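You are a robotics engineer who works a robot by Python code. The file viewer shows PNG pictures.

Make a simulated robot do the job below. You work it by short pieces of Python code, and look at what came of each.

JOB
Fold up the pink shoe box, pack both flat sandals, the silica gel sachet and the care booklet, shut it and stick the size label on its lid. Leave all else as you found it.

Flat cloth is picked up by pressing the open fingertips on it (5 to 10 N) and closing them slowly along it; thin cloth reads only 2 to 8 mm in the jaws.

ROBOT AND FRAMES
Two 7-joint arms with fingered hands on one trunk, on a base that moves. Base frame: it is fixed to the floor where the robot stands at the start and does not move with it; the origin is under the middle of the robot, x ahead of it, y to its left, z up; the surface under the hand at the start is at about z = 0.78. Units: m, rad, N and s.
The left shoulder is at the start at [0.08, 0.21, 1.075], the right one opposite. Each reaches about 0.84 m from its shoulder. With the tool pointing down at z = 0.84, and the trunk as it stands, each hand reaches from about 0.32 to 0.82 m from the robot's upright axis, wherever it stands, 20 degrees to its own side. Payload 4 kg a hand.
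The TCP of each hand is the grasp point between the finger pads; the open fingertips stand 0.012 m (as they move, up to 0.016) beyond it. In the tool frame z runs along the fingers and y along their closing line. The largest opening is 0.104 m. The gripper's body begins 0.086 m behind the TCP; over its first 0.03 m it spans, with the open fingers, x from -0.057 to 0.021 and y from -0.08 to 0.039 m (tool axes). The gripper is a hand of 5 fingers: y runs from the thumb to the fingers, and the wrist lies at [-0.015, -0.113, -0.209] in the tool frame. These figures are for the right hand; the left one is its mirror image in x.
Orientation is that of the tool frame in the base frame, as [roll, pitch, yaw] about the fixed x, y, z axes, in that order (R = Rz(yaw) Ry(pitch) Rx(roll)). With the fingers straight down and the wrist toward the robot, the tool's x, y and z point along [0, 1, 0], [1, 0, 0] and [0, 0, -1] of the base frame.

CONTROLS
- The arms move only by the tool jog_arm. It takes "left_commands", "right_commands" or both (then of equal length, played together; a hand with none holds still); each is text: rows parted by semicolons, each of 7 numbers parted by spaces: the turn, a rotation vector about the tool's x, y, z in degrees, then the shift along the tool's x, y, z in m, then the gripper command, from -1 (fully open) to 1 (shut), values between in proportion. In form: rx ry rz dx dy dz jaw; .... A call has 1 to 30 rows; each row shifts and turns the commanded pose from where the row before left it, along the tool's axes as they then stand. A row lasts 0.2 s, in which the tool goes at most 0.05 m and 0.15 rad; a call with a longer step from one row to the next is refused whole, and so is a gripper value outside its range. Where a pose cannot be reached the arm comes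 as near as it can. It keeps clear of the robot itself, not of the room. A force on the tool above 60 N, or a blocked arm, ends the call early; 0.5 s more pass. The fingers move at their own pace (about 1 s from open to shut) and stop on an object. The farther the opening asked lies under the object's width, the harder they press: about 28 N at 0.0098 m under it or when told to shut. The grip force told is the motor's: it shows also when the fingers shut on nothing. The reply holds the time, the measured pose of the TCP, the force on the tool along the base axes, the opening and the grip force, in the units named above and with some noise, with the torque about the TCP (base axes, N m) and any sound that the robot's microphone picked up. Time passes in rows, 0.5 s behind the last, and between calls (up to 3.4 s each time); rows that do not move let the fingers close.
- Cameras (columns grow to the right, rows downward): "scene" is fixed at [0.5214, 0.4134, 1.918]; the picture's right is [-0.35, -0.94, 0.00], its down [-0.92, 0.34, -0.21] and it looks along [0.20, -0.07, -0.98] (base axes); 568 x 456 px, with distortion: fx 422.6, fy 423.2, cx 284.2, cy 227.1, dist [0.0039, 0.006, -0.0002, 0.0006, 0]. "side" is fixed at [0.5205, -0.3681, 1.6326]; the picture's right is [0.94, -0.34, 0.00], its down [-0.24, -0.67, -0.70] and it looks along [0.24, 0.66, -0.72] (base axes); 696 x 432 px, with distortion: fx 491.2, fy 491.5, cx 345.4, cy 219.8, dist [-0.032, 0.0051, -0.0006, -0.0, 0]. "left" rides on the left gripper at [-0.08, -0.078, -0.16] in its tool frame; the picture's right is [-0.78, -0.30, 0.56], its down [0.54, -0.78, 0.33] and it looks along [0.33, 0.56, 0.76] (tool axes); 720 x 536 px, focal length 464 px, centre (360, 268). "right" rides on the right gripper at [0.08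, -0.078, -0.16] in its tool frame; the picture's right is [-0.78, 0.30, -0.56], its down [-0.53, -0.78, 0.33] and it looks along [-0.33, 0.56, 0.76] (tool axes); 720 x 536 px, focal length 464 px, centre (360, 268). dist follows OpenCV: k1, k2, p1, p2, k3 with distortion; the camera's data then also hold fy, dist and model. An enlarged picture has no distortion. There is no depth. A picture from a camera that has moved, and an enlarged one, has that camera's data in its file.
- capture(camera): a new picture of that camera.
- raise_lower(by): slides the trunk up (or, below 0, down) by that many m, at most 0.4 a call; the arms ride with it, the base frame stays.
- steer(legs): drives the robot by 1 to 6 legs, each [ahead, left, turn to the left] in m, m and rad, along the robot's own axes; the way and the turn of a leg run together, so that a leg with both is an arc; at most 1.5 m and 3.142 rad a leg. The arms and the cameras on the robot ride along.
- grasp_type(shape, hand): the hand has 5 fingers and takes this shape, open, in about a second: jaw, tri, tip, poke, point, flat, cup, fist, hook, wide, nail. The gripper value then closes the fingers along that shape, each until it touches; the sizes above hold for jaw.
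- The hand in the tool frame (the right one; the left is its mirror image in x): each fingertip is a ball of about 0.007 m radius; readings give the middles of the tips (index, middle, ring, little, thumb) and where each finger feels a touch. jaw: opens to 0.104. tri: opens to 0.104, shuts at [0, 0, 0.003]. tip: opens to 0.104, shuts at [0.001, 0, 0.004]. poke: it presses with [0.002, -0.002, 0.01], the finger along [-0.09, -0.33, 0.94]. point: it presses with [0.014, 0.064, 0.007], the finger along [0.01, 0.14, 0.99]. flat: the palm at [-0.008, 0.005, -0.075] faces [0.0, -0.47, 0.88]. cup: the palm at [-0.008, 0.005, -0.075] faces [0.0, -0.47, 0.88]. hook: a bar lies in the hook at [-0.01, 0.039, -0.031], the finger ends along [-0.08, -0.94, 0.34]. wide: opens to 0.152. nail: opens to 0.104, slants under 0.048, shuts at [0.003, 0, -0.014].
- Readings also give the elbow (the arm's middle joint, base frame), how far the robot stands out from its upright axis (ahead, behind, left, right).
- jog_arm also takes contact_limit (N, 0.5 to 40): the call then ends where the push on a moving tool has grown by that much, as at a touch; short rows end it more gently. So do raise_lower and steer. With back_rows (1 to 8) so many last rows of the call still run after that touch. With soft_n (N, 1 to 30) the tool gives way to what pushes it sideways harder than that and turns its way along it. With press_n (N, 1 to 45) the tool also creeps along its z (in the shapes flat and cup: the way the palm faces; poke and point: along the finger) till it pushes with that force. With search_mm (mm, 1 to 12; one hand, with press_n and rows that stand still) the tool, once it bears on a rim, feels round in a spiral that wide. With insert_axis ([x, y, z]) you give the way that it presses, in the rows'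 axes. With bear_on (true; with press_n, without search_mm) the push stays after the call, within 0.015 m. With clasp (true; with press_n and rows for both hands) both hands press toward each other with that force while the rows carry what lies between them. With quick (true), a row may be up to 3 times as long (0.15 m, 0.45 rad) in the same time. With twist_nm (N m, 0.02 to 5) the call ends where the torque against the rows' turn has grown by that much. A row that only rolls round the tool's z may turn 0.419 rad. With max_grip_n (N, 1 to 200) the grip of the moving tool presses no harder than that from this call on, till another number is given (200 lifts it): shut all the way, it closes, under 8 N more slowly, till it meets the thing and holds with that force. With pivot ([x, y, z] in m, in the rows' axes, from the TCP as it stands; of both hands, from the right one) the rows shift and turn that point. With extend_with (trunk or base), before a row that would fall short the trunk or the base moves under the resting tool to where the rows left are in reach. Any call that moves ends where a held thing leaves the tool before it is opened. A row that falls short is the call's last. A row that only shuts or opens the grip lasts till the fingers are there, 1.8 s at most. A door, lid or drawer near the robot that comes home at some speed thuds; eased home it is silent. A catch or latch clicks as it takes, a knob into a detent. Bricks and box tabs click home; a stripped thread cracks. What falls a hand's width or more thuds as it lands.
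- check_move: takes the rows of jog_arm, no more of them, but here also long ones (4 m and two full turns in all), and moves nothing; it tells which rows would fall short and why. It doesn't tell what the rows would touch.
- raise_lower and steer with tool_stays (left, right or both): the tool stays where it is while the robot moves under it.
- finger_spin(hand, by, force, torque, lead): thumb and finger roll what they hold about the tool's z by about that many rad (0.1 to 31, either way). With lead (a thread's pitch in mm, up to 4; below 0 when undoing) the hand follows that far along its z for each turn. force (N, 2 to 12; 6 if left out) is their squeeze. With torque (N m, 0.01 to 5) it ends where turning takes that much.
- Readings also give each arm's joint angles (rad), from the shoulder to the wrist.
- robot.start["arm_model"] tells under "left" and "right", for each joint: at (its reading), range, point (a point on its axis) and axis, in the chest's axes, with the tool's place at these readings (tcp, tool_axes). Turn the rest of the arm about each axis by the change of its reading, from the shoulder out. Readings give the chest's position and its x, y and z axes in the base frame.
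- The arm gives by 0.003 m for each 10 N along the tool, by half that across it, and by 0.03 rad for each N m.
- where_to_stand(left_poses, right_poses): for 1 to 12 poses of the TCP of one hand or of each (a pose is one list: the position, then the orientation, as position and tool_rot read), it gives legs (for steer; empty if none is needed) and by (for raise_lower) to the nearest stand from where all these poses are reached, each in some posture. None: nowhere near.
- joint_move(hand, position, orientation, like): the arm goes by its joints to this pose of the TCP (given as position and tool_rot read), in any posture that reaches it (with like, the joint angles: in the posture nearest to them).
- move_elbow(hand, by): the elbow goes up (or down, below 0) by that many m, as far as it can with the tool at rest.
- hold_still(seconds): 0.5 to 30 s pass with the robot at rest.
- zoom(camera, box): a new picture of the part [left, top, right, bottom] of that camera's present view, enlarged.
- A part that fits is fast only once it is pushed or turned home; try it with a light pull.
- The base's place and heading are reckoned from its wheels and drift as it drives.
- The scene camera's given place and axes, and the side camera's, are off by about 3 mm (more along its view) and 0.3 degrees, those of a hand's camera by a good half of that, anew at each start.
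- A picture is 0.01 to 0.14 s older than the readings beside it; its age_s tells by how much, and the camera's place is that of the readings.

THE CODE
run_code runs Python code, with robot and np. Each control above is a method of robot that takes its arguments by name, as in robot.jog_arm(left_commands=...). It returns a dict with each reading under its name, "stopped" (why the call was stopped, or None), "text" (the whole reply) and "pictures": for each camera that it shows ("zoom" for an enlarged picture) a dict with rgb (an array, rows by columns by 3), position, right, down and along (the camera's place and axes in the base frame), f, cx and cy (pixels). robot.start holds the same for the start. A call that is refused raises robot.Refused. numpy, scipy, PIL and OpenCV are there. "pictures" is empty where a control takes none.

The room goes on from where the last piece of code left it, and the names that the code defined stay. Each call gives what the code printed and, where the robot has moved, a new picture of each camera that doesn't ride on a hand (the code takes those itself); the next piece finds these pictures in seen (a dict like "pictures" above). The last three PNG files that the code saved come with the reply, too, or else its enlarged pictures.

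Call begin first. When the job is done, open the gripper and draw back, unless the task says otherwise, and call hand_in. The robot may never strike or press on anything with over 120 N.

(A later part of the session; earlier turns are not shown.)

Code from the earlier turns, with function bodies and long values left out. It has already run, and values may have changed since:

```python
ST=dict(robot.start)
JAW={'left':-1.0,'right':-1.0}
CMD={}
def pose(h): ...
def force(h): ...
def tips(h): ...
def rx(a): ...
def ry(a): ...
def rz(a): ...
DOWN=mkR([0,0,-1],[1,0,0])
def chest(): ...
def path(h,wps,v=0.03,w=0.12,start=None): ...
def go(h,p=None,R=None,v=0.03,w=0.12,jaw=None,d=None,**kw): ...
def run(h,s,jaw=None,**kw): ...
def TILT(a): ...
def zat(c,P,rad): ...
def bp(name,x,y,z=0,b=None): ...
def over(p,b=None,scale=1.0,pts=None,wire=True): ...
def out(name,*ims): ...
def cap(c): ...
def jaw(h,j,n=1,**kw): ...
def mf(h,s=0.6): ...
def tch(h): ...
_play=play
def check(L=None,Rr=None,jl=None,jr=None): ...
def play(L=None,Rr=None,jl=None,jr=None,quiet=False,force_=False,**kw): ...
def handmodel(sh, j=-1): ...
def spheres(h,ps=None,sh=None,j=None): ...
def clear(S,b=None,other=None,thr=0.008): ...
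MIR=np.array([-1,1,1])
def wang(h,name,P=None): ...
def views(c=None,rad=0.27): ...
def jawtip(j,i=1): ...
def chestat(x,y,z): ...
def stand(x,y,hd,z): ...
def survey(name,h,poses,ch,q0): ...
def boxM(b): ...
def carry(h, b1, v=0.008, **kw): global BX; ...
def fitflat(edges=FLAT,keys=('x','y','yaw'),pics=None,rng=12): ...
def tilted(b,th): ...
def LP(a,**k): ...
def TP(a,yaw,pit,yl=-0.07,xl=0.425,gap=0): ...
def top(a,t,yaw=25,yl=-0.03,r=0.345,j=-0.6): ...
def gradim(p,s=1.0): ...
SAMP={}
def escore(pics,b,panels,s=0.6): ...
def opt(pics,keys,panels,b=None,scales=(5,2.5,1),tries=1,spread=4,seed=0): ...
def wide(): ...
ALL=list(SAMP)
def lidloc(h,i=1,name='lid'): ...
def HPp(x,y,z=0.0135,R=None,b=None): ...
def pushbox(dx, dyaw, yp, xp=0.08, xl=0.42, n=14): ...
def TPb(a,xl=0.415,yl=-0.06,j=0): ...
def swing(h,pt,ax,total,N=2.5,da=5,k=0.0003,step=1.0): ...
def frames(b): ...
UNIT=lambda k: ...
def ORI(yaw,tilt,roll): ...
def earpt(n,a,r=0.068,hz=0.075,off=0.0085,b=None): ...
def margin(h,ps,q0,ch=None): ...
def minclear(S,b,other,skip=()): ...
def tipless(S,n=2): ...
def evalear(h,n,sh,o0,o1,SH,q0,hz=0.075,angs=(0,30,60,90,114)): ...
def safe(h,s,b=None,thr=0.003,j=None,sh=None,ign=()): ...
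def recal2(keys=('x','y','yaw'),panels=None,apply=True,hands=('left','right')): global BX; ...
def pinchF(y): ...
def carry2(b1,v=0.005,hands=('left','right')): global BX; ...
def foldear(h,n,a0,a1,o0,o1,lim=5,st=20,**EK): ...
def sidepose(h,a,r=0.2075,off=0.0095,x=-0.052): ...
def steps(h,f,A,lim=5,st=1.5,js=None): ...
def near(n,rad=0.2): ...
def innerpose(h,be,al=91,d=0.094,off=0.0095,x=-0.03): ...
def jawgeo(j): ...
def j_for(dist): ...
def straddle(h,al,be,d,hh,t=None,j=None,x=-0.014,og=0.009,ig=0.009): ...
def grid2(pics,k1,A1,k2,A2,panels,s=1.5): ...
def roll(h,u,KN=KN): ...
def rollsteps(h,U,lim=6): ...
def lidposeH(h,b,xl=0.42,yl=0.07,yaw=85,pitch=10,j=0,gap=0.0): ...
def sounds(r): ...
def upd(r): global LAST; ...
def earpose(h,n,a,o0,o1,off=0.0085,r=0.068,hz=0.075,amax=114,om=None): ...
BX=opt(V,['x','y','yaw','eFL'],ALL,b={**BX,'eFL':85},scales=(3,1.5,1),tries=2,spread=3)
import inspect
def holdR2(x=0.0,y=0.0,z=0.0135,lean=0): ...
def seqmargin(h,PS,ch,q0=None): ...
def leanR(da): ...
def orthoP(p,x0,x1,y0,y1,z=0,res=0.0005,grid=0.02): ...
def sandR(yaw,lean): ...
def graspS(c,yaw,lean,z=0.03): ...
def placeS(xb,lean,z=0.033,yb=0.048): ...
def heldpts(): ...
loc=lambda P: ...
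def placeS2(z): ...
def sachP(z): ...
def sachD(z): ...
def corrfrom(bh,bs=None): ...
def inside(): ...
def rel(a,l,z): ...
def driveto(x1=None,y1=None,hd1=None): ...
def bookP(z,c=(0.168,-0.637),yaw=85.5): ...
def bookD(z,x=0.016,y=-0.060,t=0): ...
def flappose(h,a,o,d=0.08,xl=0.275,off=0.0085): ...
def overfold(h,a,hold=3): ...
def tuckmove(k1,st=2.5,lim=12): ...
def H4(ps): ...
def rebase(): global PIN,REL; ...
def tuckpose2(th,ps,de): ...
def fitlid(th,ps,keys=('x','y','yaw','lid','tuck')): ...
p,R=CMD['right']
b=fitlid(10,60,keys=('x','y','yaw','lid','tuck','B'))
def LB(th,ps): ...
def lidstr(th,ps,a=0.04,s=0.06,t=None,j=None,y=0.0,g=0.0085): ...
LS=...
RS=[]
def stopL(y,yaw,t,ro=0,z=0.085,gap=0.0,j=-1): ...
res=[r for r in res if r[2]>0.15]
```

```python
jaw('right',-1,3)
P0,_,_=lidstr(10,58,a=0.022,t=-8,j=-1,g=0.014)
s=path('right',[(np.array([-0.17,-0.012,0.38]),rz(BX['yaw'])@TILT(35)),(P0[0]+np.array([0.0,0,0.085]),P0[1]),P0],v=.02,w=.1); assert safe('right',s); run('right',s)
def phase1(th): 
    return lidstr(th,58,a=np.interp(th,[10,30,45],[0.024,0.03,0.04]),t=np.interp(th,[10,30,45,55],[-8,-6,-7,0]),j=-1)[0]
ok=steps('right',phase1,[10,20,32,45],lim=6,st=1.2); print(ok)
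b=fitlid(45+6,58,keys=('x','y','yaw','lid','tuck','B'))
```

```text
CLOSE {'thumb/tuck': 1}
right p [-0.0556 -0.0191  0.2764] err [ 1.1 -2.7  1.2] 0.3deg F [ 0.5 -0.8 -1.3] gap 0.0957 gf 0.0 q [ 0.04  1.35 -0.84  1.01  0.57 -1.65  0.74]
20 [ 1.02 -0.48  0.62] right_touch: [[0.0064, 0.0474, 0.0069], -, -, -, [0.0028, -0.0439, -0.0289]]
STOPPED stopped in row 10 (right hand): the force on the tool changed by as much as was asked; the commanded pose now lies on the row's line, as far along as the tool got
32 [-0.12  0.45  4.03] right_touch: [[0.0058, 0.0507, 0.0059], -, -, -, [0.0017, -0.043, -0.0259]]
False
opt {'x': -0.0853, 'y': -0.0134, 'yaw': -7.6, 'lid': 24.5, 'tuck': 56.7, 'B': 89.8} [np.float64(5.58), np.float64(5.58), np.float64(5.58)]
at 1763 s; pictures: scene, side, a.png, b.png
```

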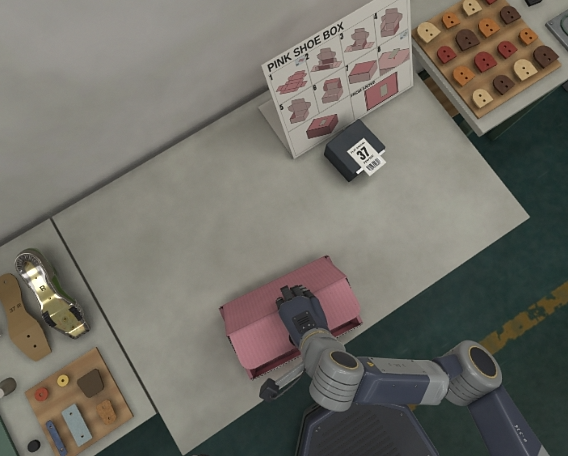

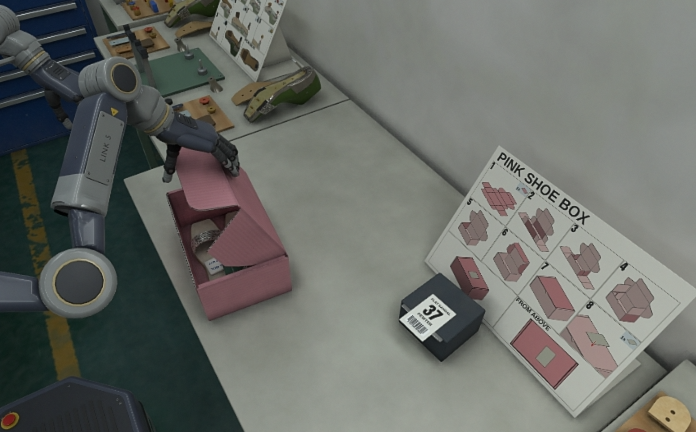

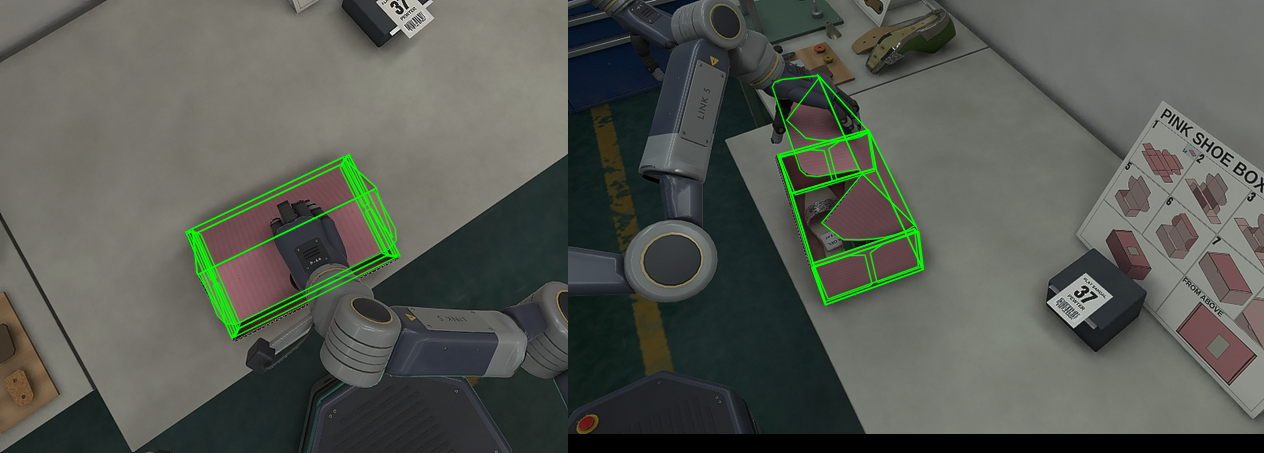

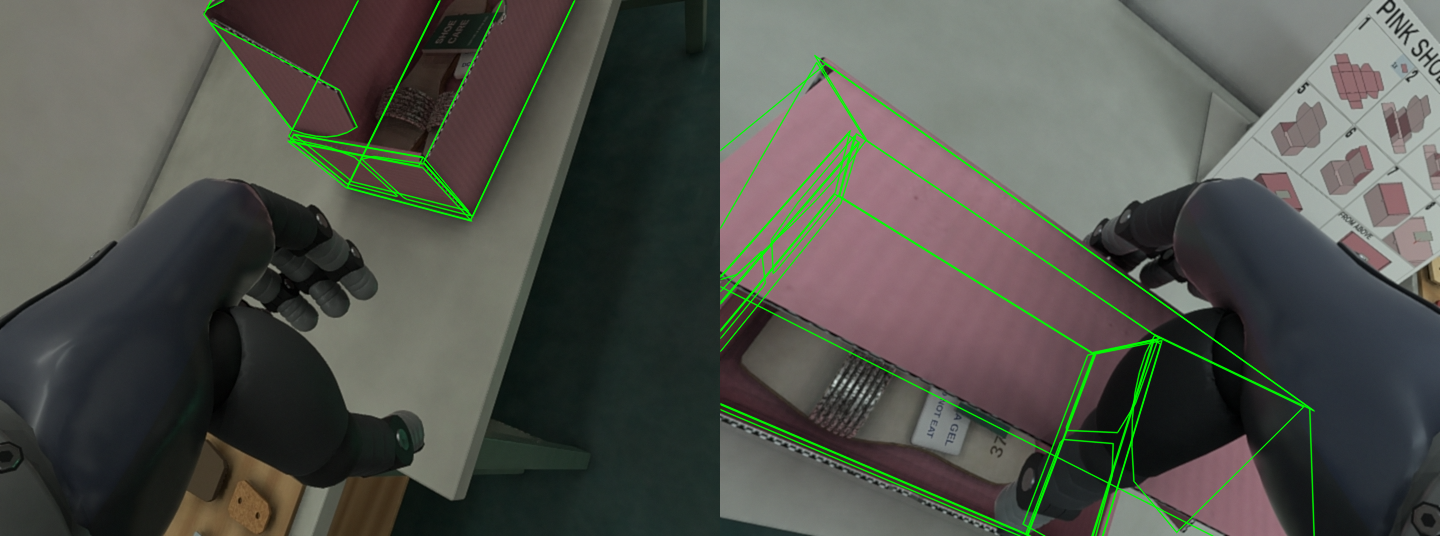

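```python
BX.update({k:b[k] for k in('x','y','yaw','lid','tuck','B')}); BX['B']=89.5; BX['lid']=25
Fl=np.linalg.inv(frames(BX)['lid']); print([np.round((Fl@np.r_[t,1])[:3],4) for t in tips('right')[[0,1]]], ST['right_finger_gap'])
def phase1(th): 
    return lidstr(th,57,a=np.interp(th,[25,40,55],[0.016,0.016,0.02]),t=np.interp(th,[25,40,55],[-9,-11,-8]),j=-1,g=0.0095)[0]
for th in (25,35,45,50): print(th,clear(spheres('right',phase1(th),'jaw',-1),LB(th,57),thr=0.008))
r=run('right',path('right',[phase1(25)],v=.003,w=.03),quiet=True); print(mf('right'),tch('right'))
ok=steps('right',phase1,[25,33,41,50],lim=6,st=1.2); print(ok)
b=fitlid(50,57,keys=('x','y','yaw','lid','tuck','B'))
```

```text
[array([ 0.3472,  0.0068, -0.005 ]), array([ 0.3452, -0.0096, -0.0088])] 0.1011
25 {'index/lid': 2, 'index/tuck': 8, 'middle/lid': 1, 'ring/lid': 4}
35 {'index/lid': 2, 'middle/lid': 1, 'ring/lid': 4}
45 {'index/lid': 2, 'middle/lid': 1, 'ring/lid': 5}
50 {'index/lid': 2, 'middle/lid': 1, 'ring/lid': 5}
[ 1.04 -0.19  0.1 ] right_touch: [[0.006, 0.0453, 0.0074], -, -, -, [0.0018, -0.0447, -0.0252]]
33 [ 0.28 -0.29  0.41] right_touch: [[0.0056, 0.0519, 0.0075], -, -, -, -]
41 [ 1.47 -0.21  1.4 ] right_touch: [[0.0053, 0.0541, 0.0069], [-0.0105, 0.0551, 0.0081], -, -, -]
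50 [ 0.35 -0.39  1.95] right_touch: [-, [-0.0111, 0.0555, 0.0095], -, -, -]
True
opt {'x': -0.0959, 'y': -0.0122, 'yaw': -6.9, 'lid': 41.4, 'tuck': 52.0, 'B': 92.8} [np.float64(4.31), np.float64(4.31), np.float64(4.31)]
at 1775 s; pictures: scene, side, a.png, b.png
```

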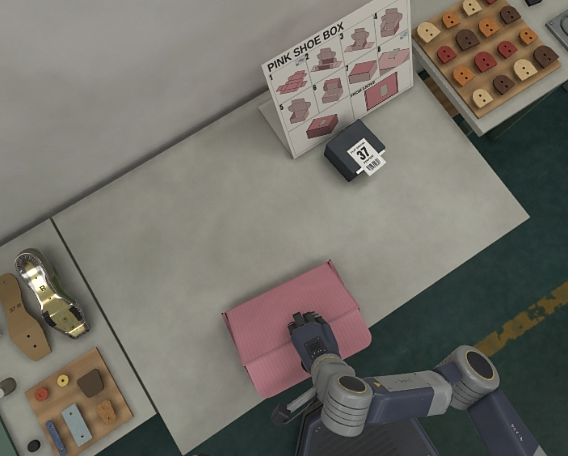

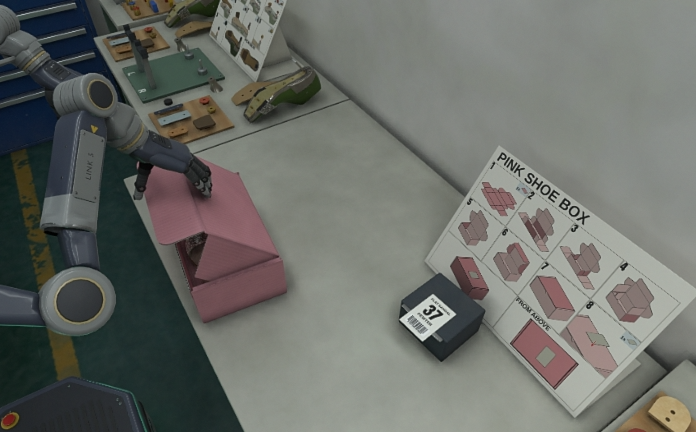

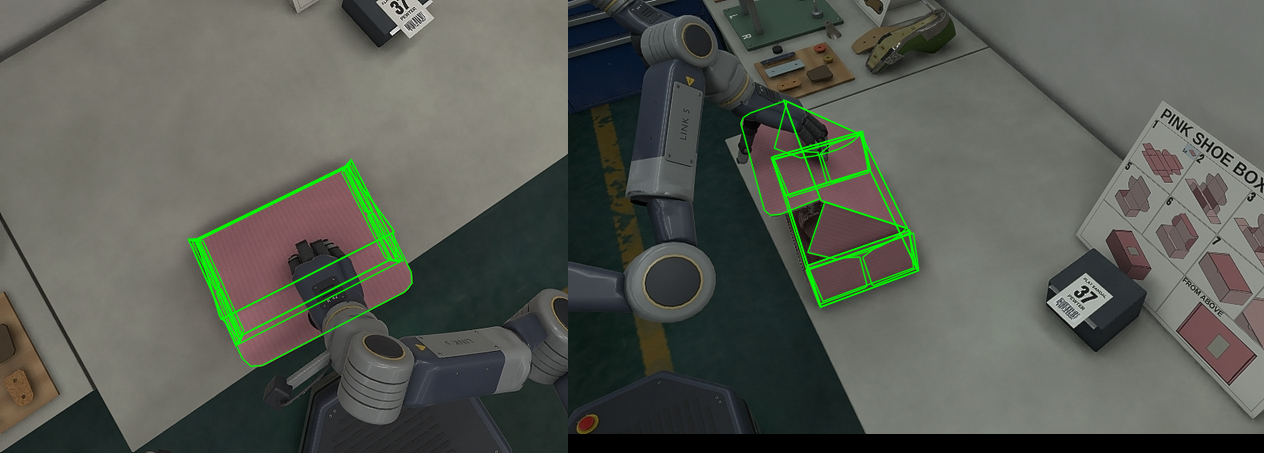

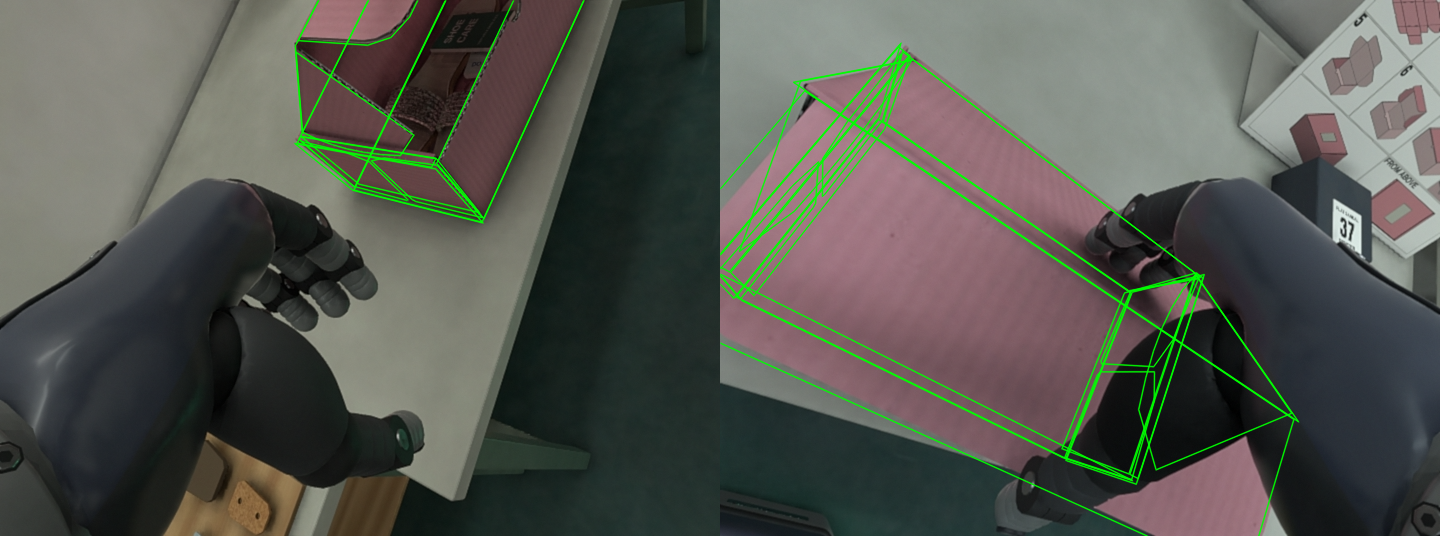

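```python
BX.update(x=b['x'],y=b['y'],yaw=b['yaw'],B=91.5,lid=42.7,tuck=52)
Fl=np.linalg.inv(frames(BX)['lid']); print([np.round((Fl@np.r_[t,1])[:3],4) for t in tips('right')[[0,1]]])
jaw('left',-1,2)
for gap in (0.004,0.007,0.010):
    print(gap,clear(spheres('left',stopL(0.095,-48,0,z=0.092,gap=gap),'jaw',-1),BX,spheres('right'),thr=0.01))
PSt=stopL(0.095,-48,0,z=0.092,gap=0.02)
s=path('left',[(PSt[0]+np.array([-0.04,0.14,0.06]),PSt[1]),(PSt[0]+np.array([0.0,0.08,0.045]),PSt[1]),(PSt[0]+np.array([0.0,0.01,0.035]),PSt[1]),PSt],v=.015)
print(safe('left',s),check(L=s))
```

```text
[array([ 0.3443,  0.005 , -0.0062]), array([ 0.3438, -0.0114, -0.005 ])]
0.004 {'index/B': 1, 'index/lid': 0}
0.007 {'index/B': 3, 'index/lid': 3}
0.01 {'index/B': 6, 'index/lid': 6}
True True
at 1786 s; pictures: scene, side
```

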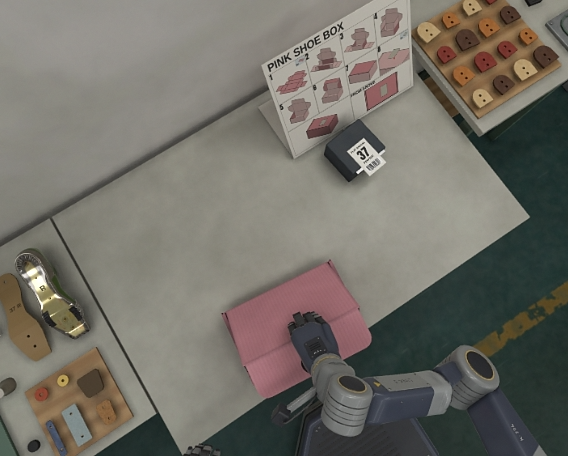

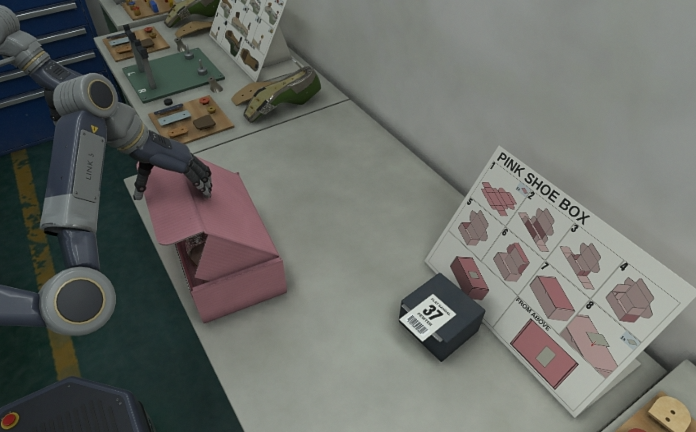

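```python
def phase1b(th): return lidstr(th,52,a=np.interp(th,[44,54],[0.03,0.033]),t=np.interp(th,[44,54],[-9,-5]),j=-1,g=0.007)[0]
r=run('right',path('right',[phase1b(45)],v=.003,w=.03),quiet=True); print(mf('right'),tch('right'))
ok=steps('right',phase1b,[45,54],lim=6,st=1.2); BX['lid']=54-1.5
assert safe('left',s); run('left',s)
r=run('left',path('left',[stopL(0.095,-48,0,z=0.092,gap=0.004)],v=.003),contact_limit=5); print(mf('left'),tch('left'))
SL=spheres('left')
for th,ps in ((55,52),(54,80),(53,104),(66,104)):
    P,j,t=lidstr(th,ps,a=0.035,y=0.012); print(th,ps,round(j,2),round(t),clear(spheres('right',P,'jaw',j),LB(th,ps),SL,thr=0.005),clear(SL,LB(th,ps),thr=0.01),np.round((np.linalg.inv(frames(BX)['floor'])@np.r_[bp('tuck',0.454,0,0,LB(th,ps)),1])[[0,2]],3))
V=wide(); b=opt(V,['x','y','yaw','lid','tuck'],ALL,scales=(4,2,1,0.6),tries=2); out('a',*[over(p,b) for p in V]); out('b',over(cap('left'),b),over(cap('right'),b))
```

```text
[ 0.73 -0.18  1.1 ] right_touch: [-, [-0.0108, 0.0549, 0.0072], -, -, -]
54 [ 0.8  -0.23  1.36] right_touch: [-, [-0.0106, 0.0565, 0.0083], -, -, -]
left p [0.0021 0.1169 0.0949] err [ 0.4 -2.9 -1.8] 0.2deg F [ 0.5 -0.3 -1.2] gap 0.0976 gf 0.0 q [ 0.2   1.21 -1.03  0.49  1.41 -1.01 -0.86]
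left p [-0.0154  0.1175  0.0954] err [-1.2 -4.3 -0.9] 0.2deg F [-0.1 -0.2  0.3] gap 0.0976 gf 0.1 q [ 0.27  1.16 -1.06  0.64  1.37 -1.02 -0.78]
[-0.33 -0.    0.39] None
55 52 -0.54 -3 {'index/lid': 1, 'middle/lid': 0, 'ring/lid': 4, 'thumb/tuck': 3} {'index/B': 1, 'index/lid': 1} [-0.133  0.187]
54 80 -0.38 14 {'index/lid': 1, 'middle/lid': 0, 'ring/lid': 3, 'thumb/tuck': 2} {'index/B': 1, 'index/lid': 1} [-0.113  0.158]
53 104 -0.18 30 {'index/lid': 1, 'middle/lid': 0, 'ring/lid': 2, 'thumb/tuck': 2} {'index/B': 1, 'index/lid': 1} [-0.085  0.142]
66 104 -0.18 43 {'index/lid': 1, 'middle/lid': 0, 'ring/lid': 2, 'thumb/tuck': 2} {'index/B': 1, 'index/lid': 1} [-0.088  0.102]
opt {'x': -0.0902, 'y': -0.0165, 'yaw': -10.0, 'lid': 54.7, 'tuck': 42.1} [np.float64(2.92), np.float64(2.72)]
at 1806 s; pictures: scene, side, a.png, b.png
```

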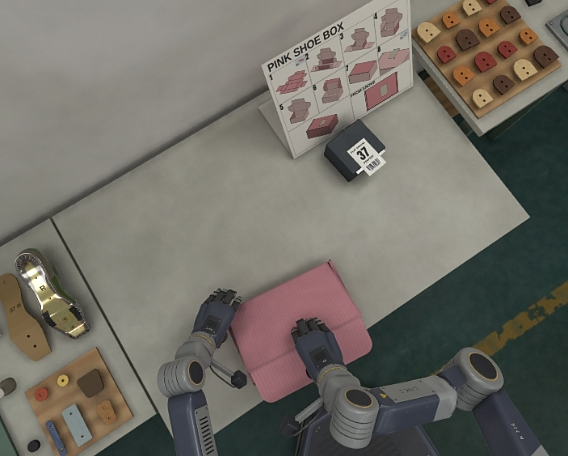

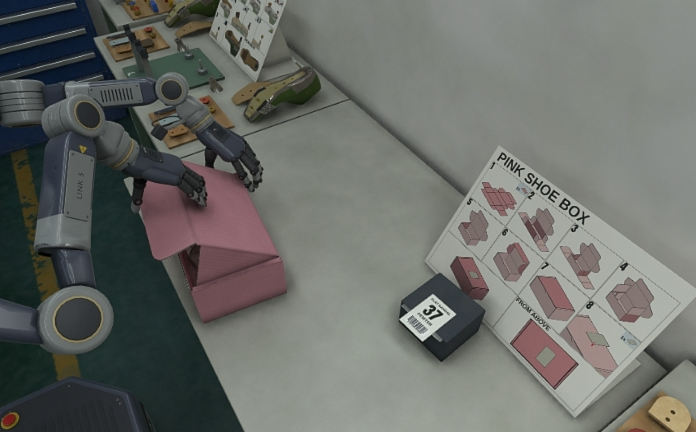

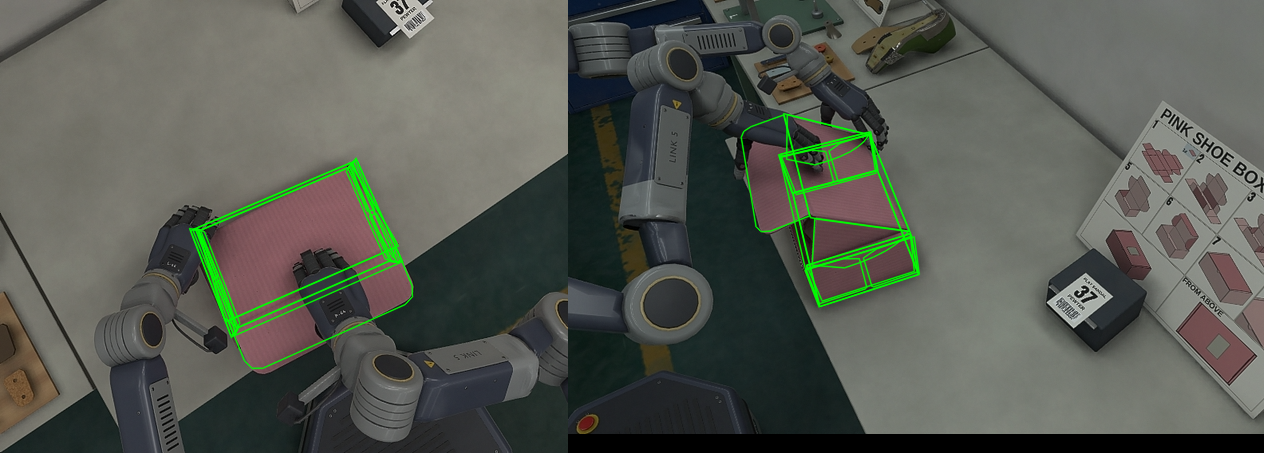

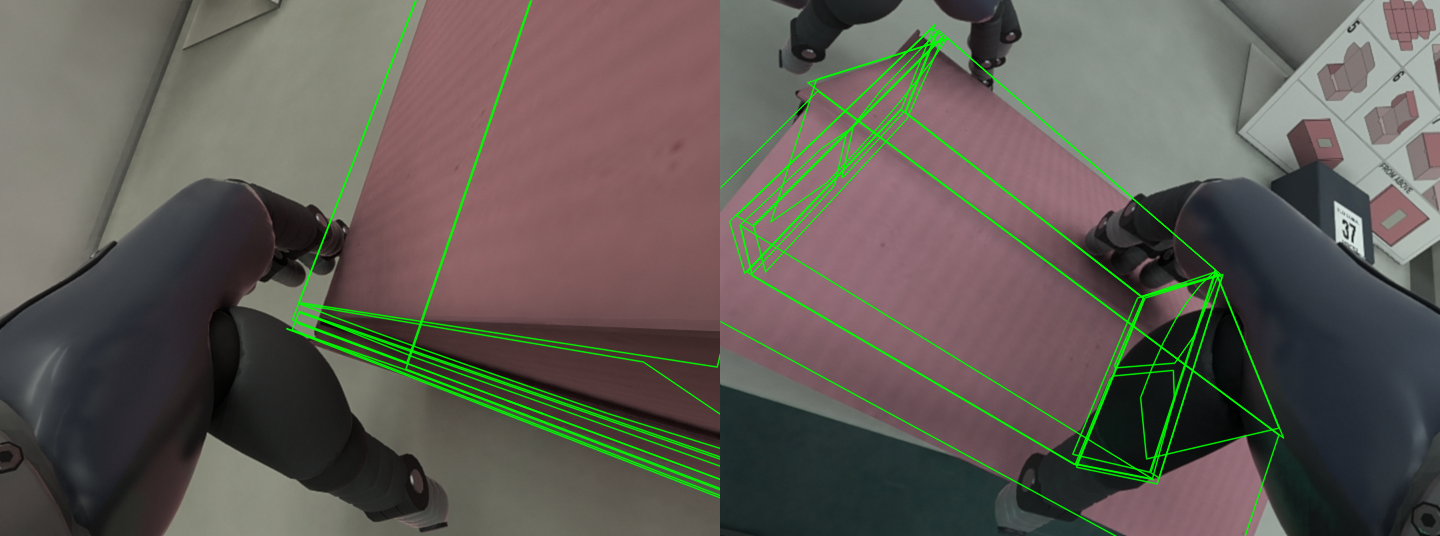

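```python
V=views(bp('floor',0,0,0.1),0.24)+[cap('left'),cap('right')]
b=opt(V,['x','y','yaw','lid','tuck'],['tuck','sL','sR','B','F','fR','fL'] if 'B' in SAMP else ['tuck','sL','sR','F','fR','fL'],scales=(2,1,0.6))
out('a',*[over(p,b,scale=1.3) for p in V[:2]]); out('b',*[over(p,b) for p in V[2:]])
print(list(SAMP.keys()))
```

```text
opt {'x': -0.1005, 'y': -0.0134, 'yaw': -5.8, 'lid': 51.6, 'tuck': 53.4} [np.float64(4.21)]
['F', 'tuck', 'eFL', 'eBL', 'fL', 'sL', 'iL', 'eFR', 'eBR', 'fR', 'sR', 'iR', 'floor']
at 1809 s; pictures: a.png, b.png
```

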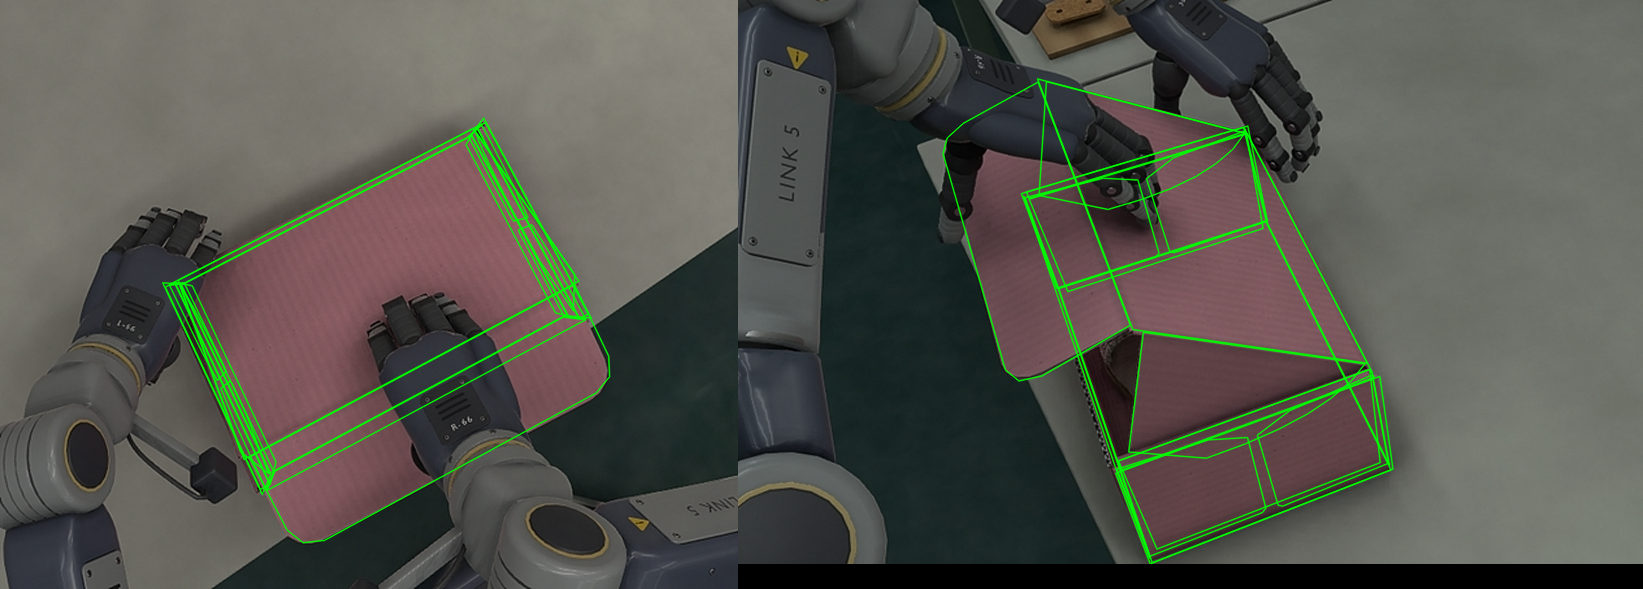

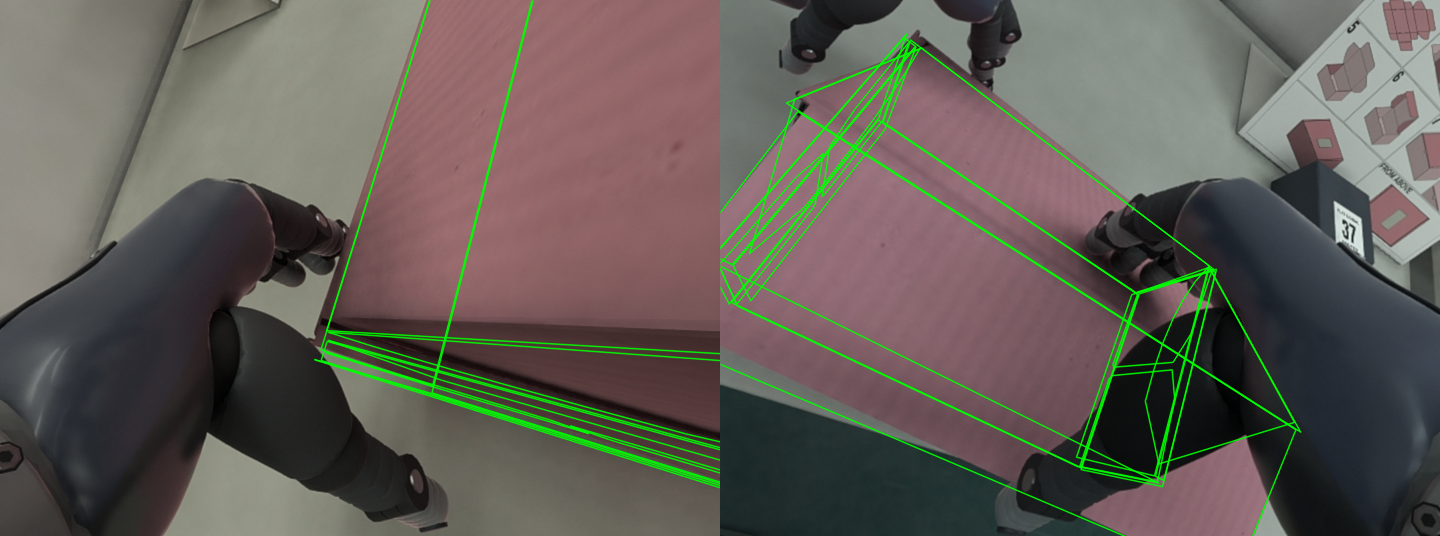

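```python
BX.update(x=-0.097,y=-0.0155,yaw=-6.3,B=90.5,lid=53.3,tuck=53)
Fl=np.linalg.inv(frames(BX)['lid']); print([np.round((Fl@np.r_[t,1])[:3],4) for t in tips('right')[[0,1]]])
LSS=dict(k=np.array([54,53.]))
def LSp(th,ps): return lidstr(th,ps,a=0.034,s=0.062,y=0.0,g=0.008)
def playj(seq,js,**kw):
    r=play(Rr=seq,jr=js,quiet=True,**kw); JAW['right']=js[-1]; return r
def lidmove(k1,st=1.5,lim=9):
    k0=LSS['k']; k1=np.array(k1,float); n=int(np.abs(k1-k0).max()/st)+1; Q=[LSp(*(k0+(k1-k0)*i/n)) for i in range(1,n+1)]
    r=playj([q[0] for q in Q],[q[1] for q in Q]); LSS['k']=k1; F=mf('right'); print(k1,F,'L',np.round(force('left'),1),ST['right_finger_gap'],tch('right'),tch('left'),r['stopped'])
    return not r['stopped'] and np.linalg.norm(F)<lim
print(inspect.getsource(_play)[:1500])
```

```text
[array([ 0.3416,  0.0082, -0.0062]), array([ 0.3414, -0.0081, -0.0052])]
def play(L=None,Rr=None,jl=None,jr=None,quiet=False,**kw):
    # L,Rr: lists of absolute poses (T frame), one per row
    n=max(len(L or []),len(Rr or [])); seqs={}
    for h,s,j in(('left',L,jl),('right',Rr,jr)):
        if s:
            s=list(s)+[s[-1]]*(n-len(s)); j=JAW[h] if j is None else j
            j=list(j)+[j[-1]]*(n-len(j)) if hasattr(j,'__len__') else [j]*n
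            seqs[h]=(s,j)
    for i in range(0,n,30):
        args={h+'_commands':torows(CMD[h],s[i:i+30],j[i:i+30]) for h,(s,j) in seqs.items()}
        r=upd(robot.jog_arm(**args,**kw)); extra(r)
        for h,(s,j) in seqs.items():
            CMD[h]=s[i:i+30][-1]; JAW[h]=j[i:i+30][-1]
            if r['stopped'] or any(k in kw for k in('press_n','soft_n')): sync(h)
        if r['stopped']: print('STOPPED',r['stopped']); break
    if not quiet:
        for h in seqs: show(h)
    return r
at 1809 s; pictures: none, as the robot has not moved
```

```python
P,j,t=LSp(54,51); p0=CMD['right']
Q=[lidstr(54,53,a=0.034,s=0.062,g=0.007,t=np.interp(u,[0,1],[-5,t]),j=np.interp(u,[0,1],[-1,j])) for u in np.linspace(0,1,9)]
print(np.round((Q[0][0][0]-p0[0])*1000,1))
playj([q[0] for q in Q],[q[1] for q in Q]); print(mf('right'),tch('right'))
for k in [(54,64),(54,76),(54,88),(54,99),(54,108)]:
    if not lidmove(k): break
def look():
    V=views(bp('floor',0,0,0.1),0.22); b=LB(*LSS['k'])
    out('a',*[over(p,b,scale=1.3) for p in V]); out('b',zat('side',bp('floor',-0.07,-0.12,0.13),0.07)['rgb'],over(cap('right'),b,wire=False)); return V
V=look()
```

```text
[ 1.5 -4.5 -0.6]
[-0.3  -0.59  0.76] right_touch: [[0.0058, 0.0459, 0.01], -, -, -, -]
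[54. 64.] [-0.59 -0.07  1.2 ] L [-0.5 -1.   0.6] 0.0842 right_touch: [[0.0067, 0.0415, 0.0103], -, -, -, [-0.0002, -0.0407, 0.009]] None None
[54. 76.] [-1.12 -0.14  1.5 ] L [ 0.8  0.5 -0.1] 0.0742 right_touch: [-, -, -, -, [-0.0001, -0.0411, 0.0096]] None None
[54. 88.] [-2.33 -0.15  1.39] L [ 0.8 -0.2  0.7] 0.0681 right_touch: [-, -, -, -, [0.0007, -0.0402, 0.0098]] left_touch: [[-0.0118, 0.0514, -0.0141], -, -, -, -] None
[54. 99.] [-3.68 -0.56  1.25] L [ 4.9 -1.8  2.3] 0.0639 right_touch: [-, -, -, -, [-0.0002, -0.0384, 0.0073]] left_touch: [[-0.0111, 0.0397, -0.0116], -, -, -, -] None
[ 54. 108.] [-2.41 -0.5   1.73] L [ 2.9 -1.7  2.4] 0.0621 right_touch: [-, -, -, -, [0.0002, -0.0386, 0.0079]] left_touch: [[-0.0107, 0.0437, -0.0131], -, -, -, -] None
at 1830 s; pictures: scene, side, a.png, b.png
```

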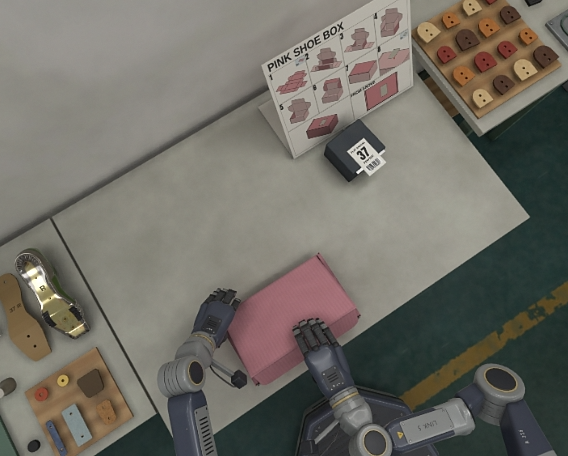

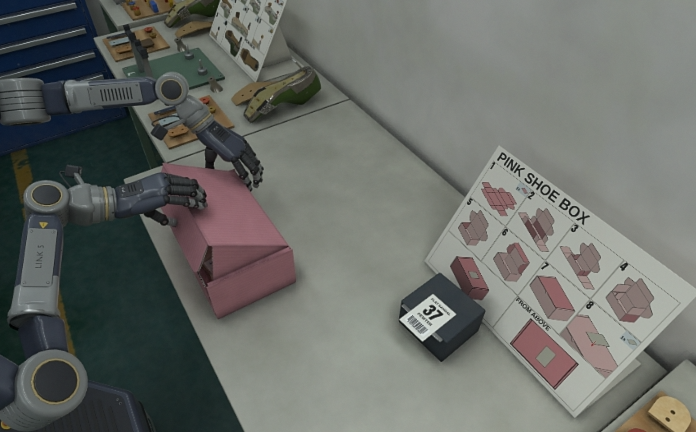

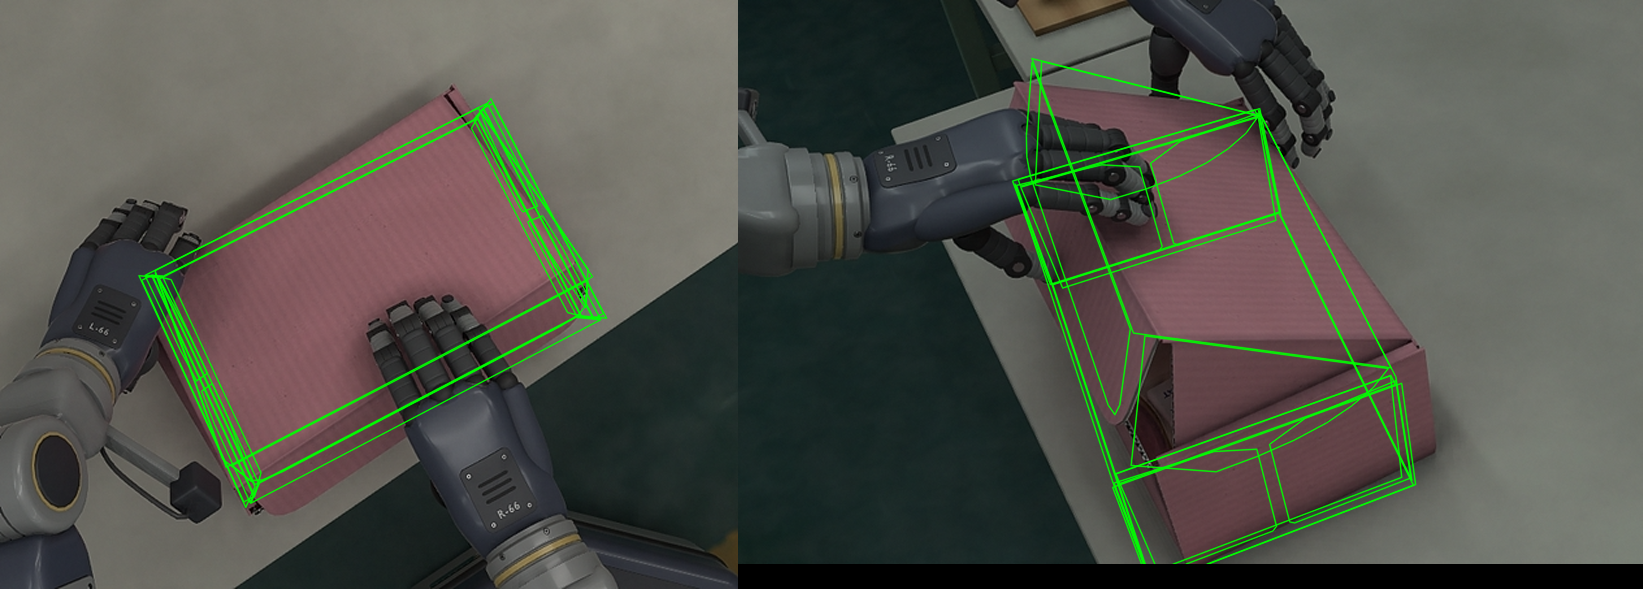

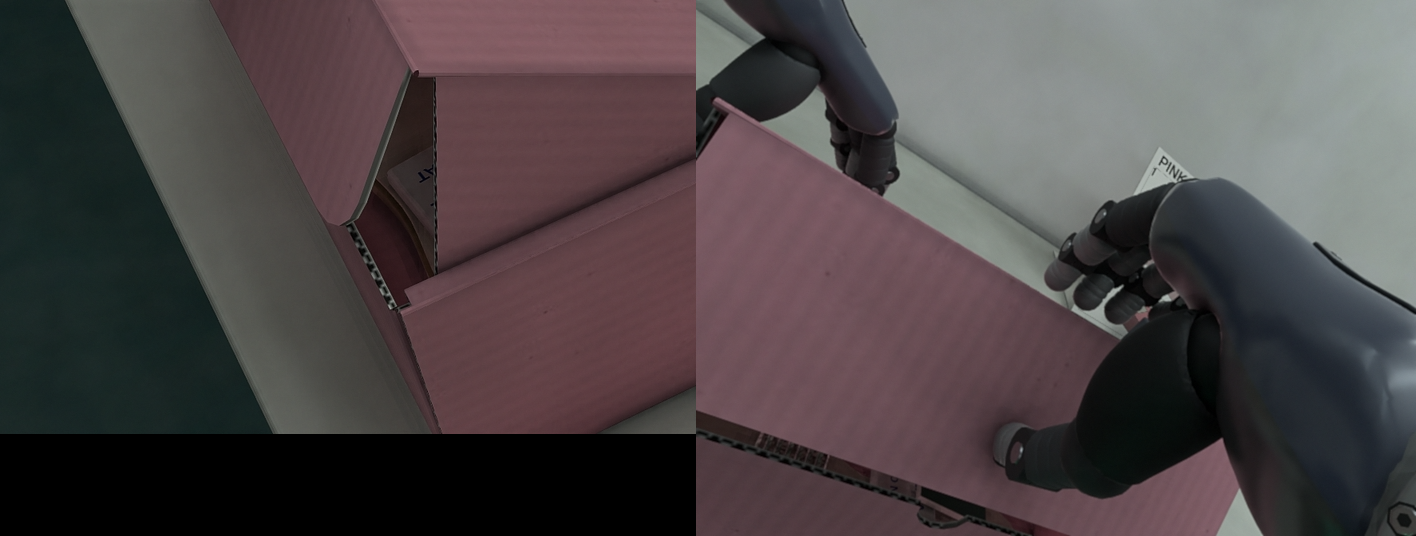

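```python
import inspect
print(BX)
pl=cap('left'); pr=cap('right')
out('a',pl['rgb'],pr['rgb'])
print(pose('left'),pose('right'))
```

```text
{'x': -0.097, 'y': -0.0155, 'yaw': -6.3, 'z': 0.001, 'roll': 0, 'pitch': 0, 'F': 90, 'B': 90.5, 'eFL': 90, 'eFR': 90, 'eBL': 90, 'eBR': 90, 'lid': 53.3, 'fL': 89.84199524579947, 'fR': 89.12254387611645, 'tuck': 53, 'sL': 90, 'sR': 90, 'iL': 180, 'iR': 180, 'off': 0.0005}
(array([-0.0145,  0.1168,  0.0971]), array([[ 0.8147,  0.5799, -0.0009],
       [ 0.5799, -0.8147, -0.0039],
       [-0.003 ,  0.0026, -1.    ]])) (array([-0.1502, -0.0108,  0.1802]), array([[ 0.104 ,  0.8295,  0.5487],
       [ 0.9946, -0.0856, -0.059 ],
       [-0.002 ,  0.5519, -0.8339]]))
at 1833 s; pictures: a.png
```

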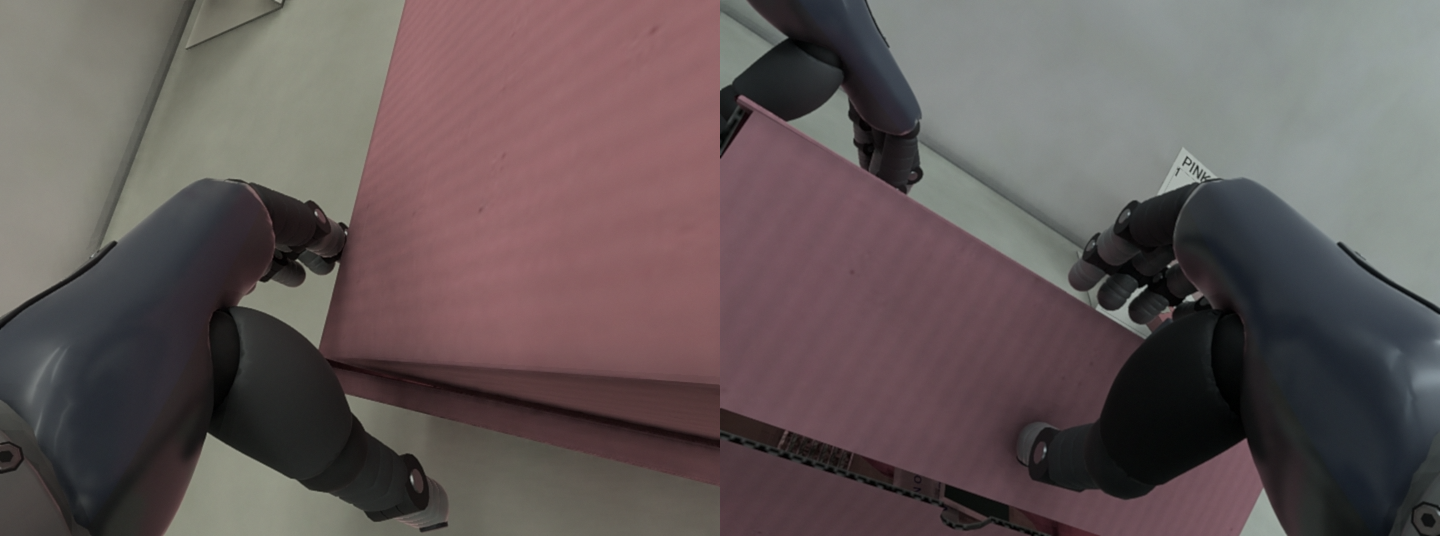

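```python
V=views(np.array([-0.085,-0.01,0.1]),0.27)
print(len(V),[v['rgb'].shape for v in V])
g=dict(BX); g.update(x=-0.085,y=-0.01,yaw=2.5,lid=57,tuck=93)
b=opt(V+[pl,pr],['x','y','yaw','lid','tuck'],['tuck','sL','sR','F','fR','fL'],b=g,scales=(3,2,1,0.6))
print({k:round(b[k],4) for k in ['x','y','yaw','lid','tuck','B']})
out('a',*[over(v,b) for v in V])
out('b',*[v['rgb'] for v in V])
out('c',over(pl,b),over(pr,b))
```

```text
2 [(453, 568, 3), (434, 696, 3)]
opt {'x': -0.089, 'y': -0.0111, 'yaw': -0.2, 'lid': 60.2, 'tuck': 94.3} [np.float64(4.59)]
{'x': -0.089, 'y': -0.0111, 'yaw': -0.2463, 'lid': 60.1822, 'tuck': 94.3041, 'B': 90.5}
at 1835 s; pictures: a.png, b.png, c.png
```

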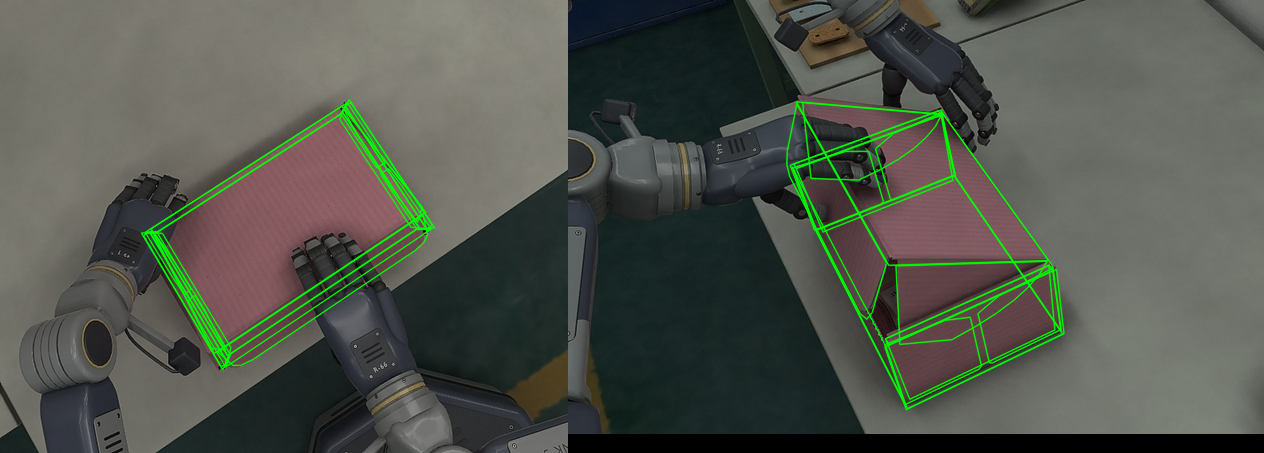

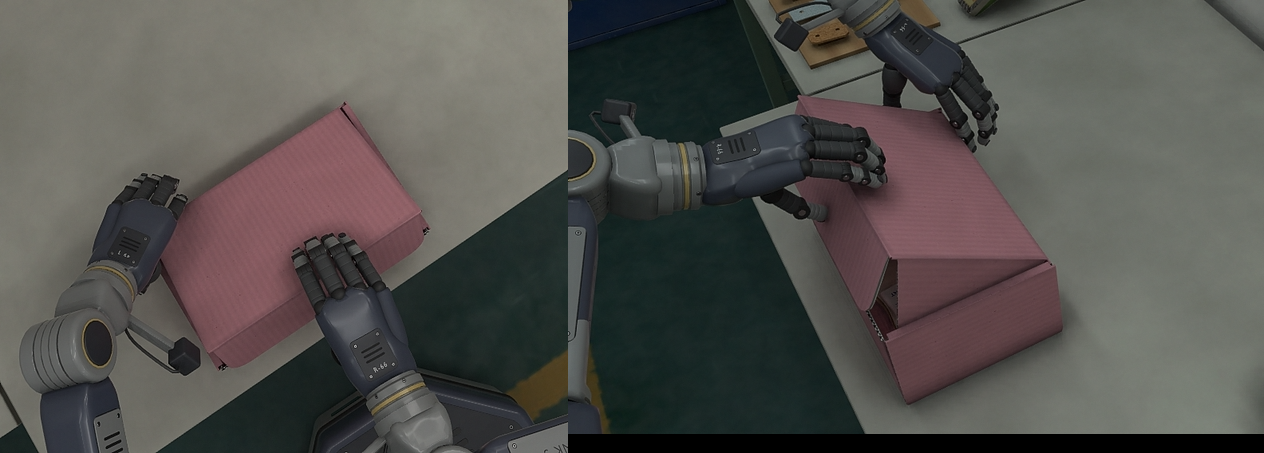

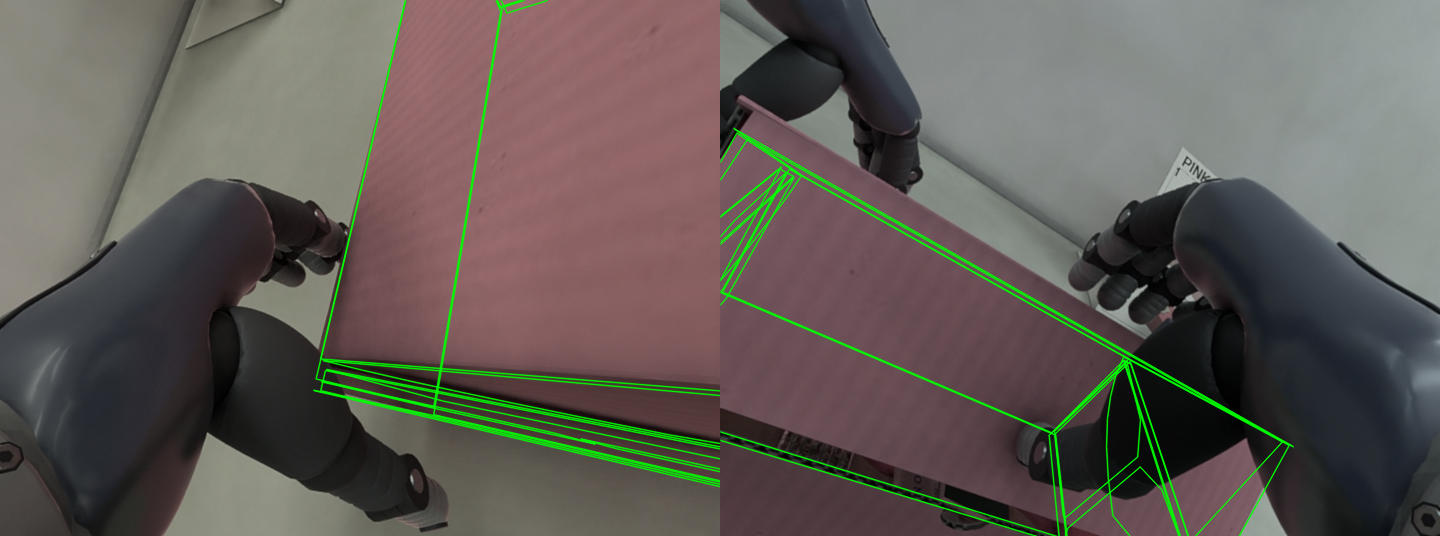

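```python
z1=zat('side',np.array([-0.15,-0.15,0.14]),0.09)
z2=zat('scene',np.array([-0.15,-0.15,0.14]),0.09)
z3=zat('scene',np.array([-0.15,0.12,0.14]),0.09)
z4=zat('side',np.array([-0.12,0.12,0.16]),0.12)
out('a',z1['rgb'],z2['rgb']); out('b',z4['rgb'],z3['rgb'])
out('c',over(z1,b),over(z2,b))
print(z1['rgb'].shape,z2['rgb'].shape)
```

```text
(434, 696, 3) (453, 568, 3)
at 1837 s; pictures: a.png, b.png, c.png
```

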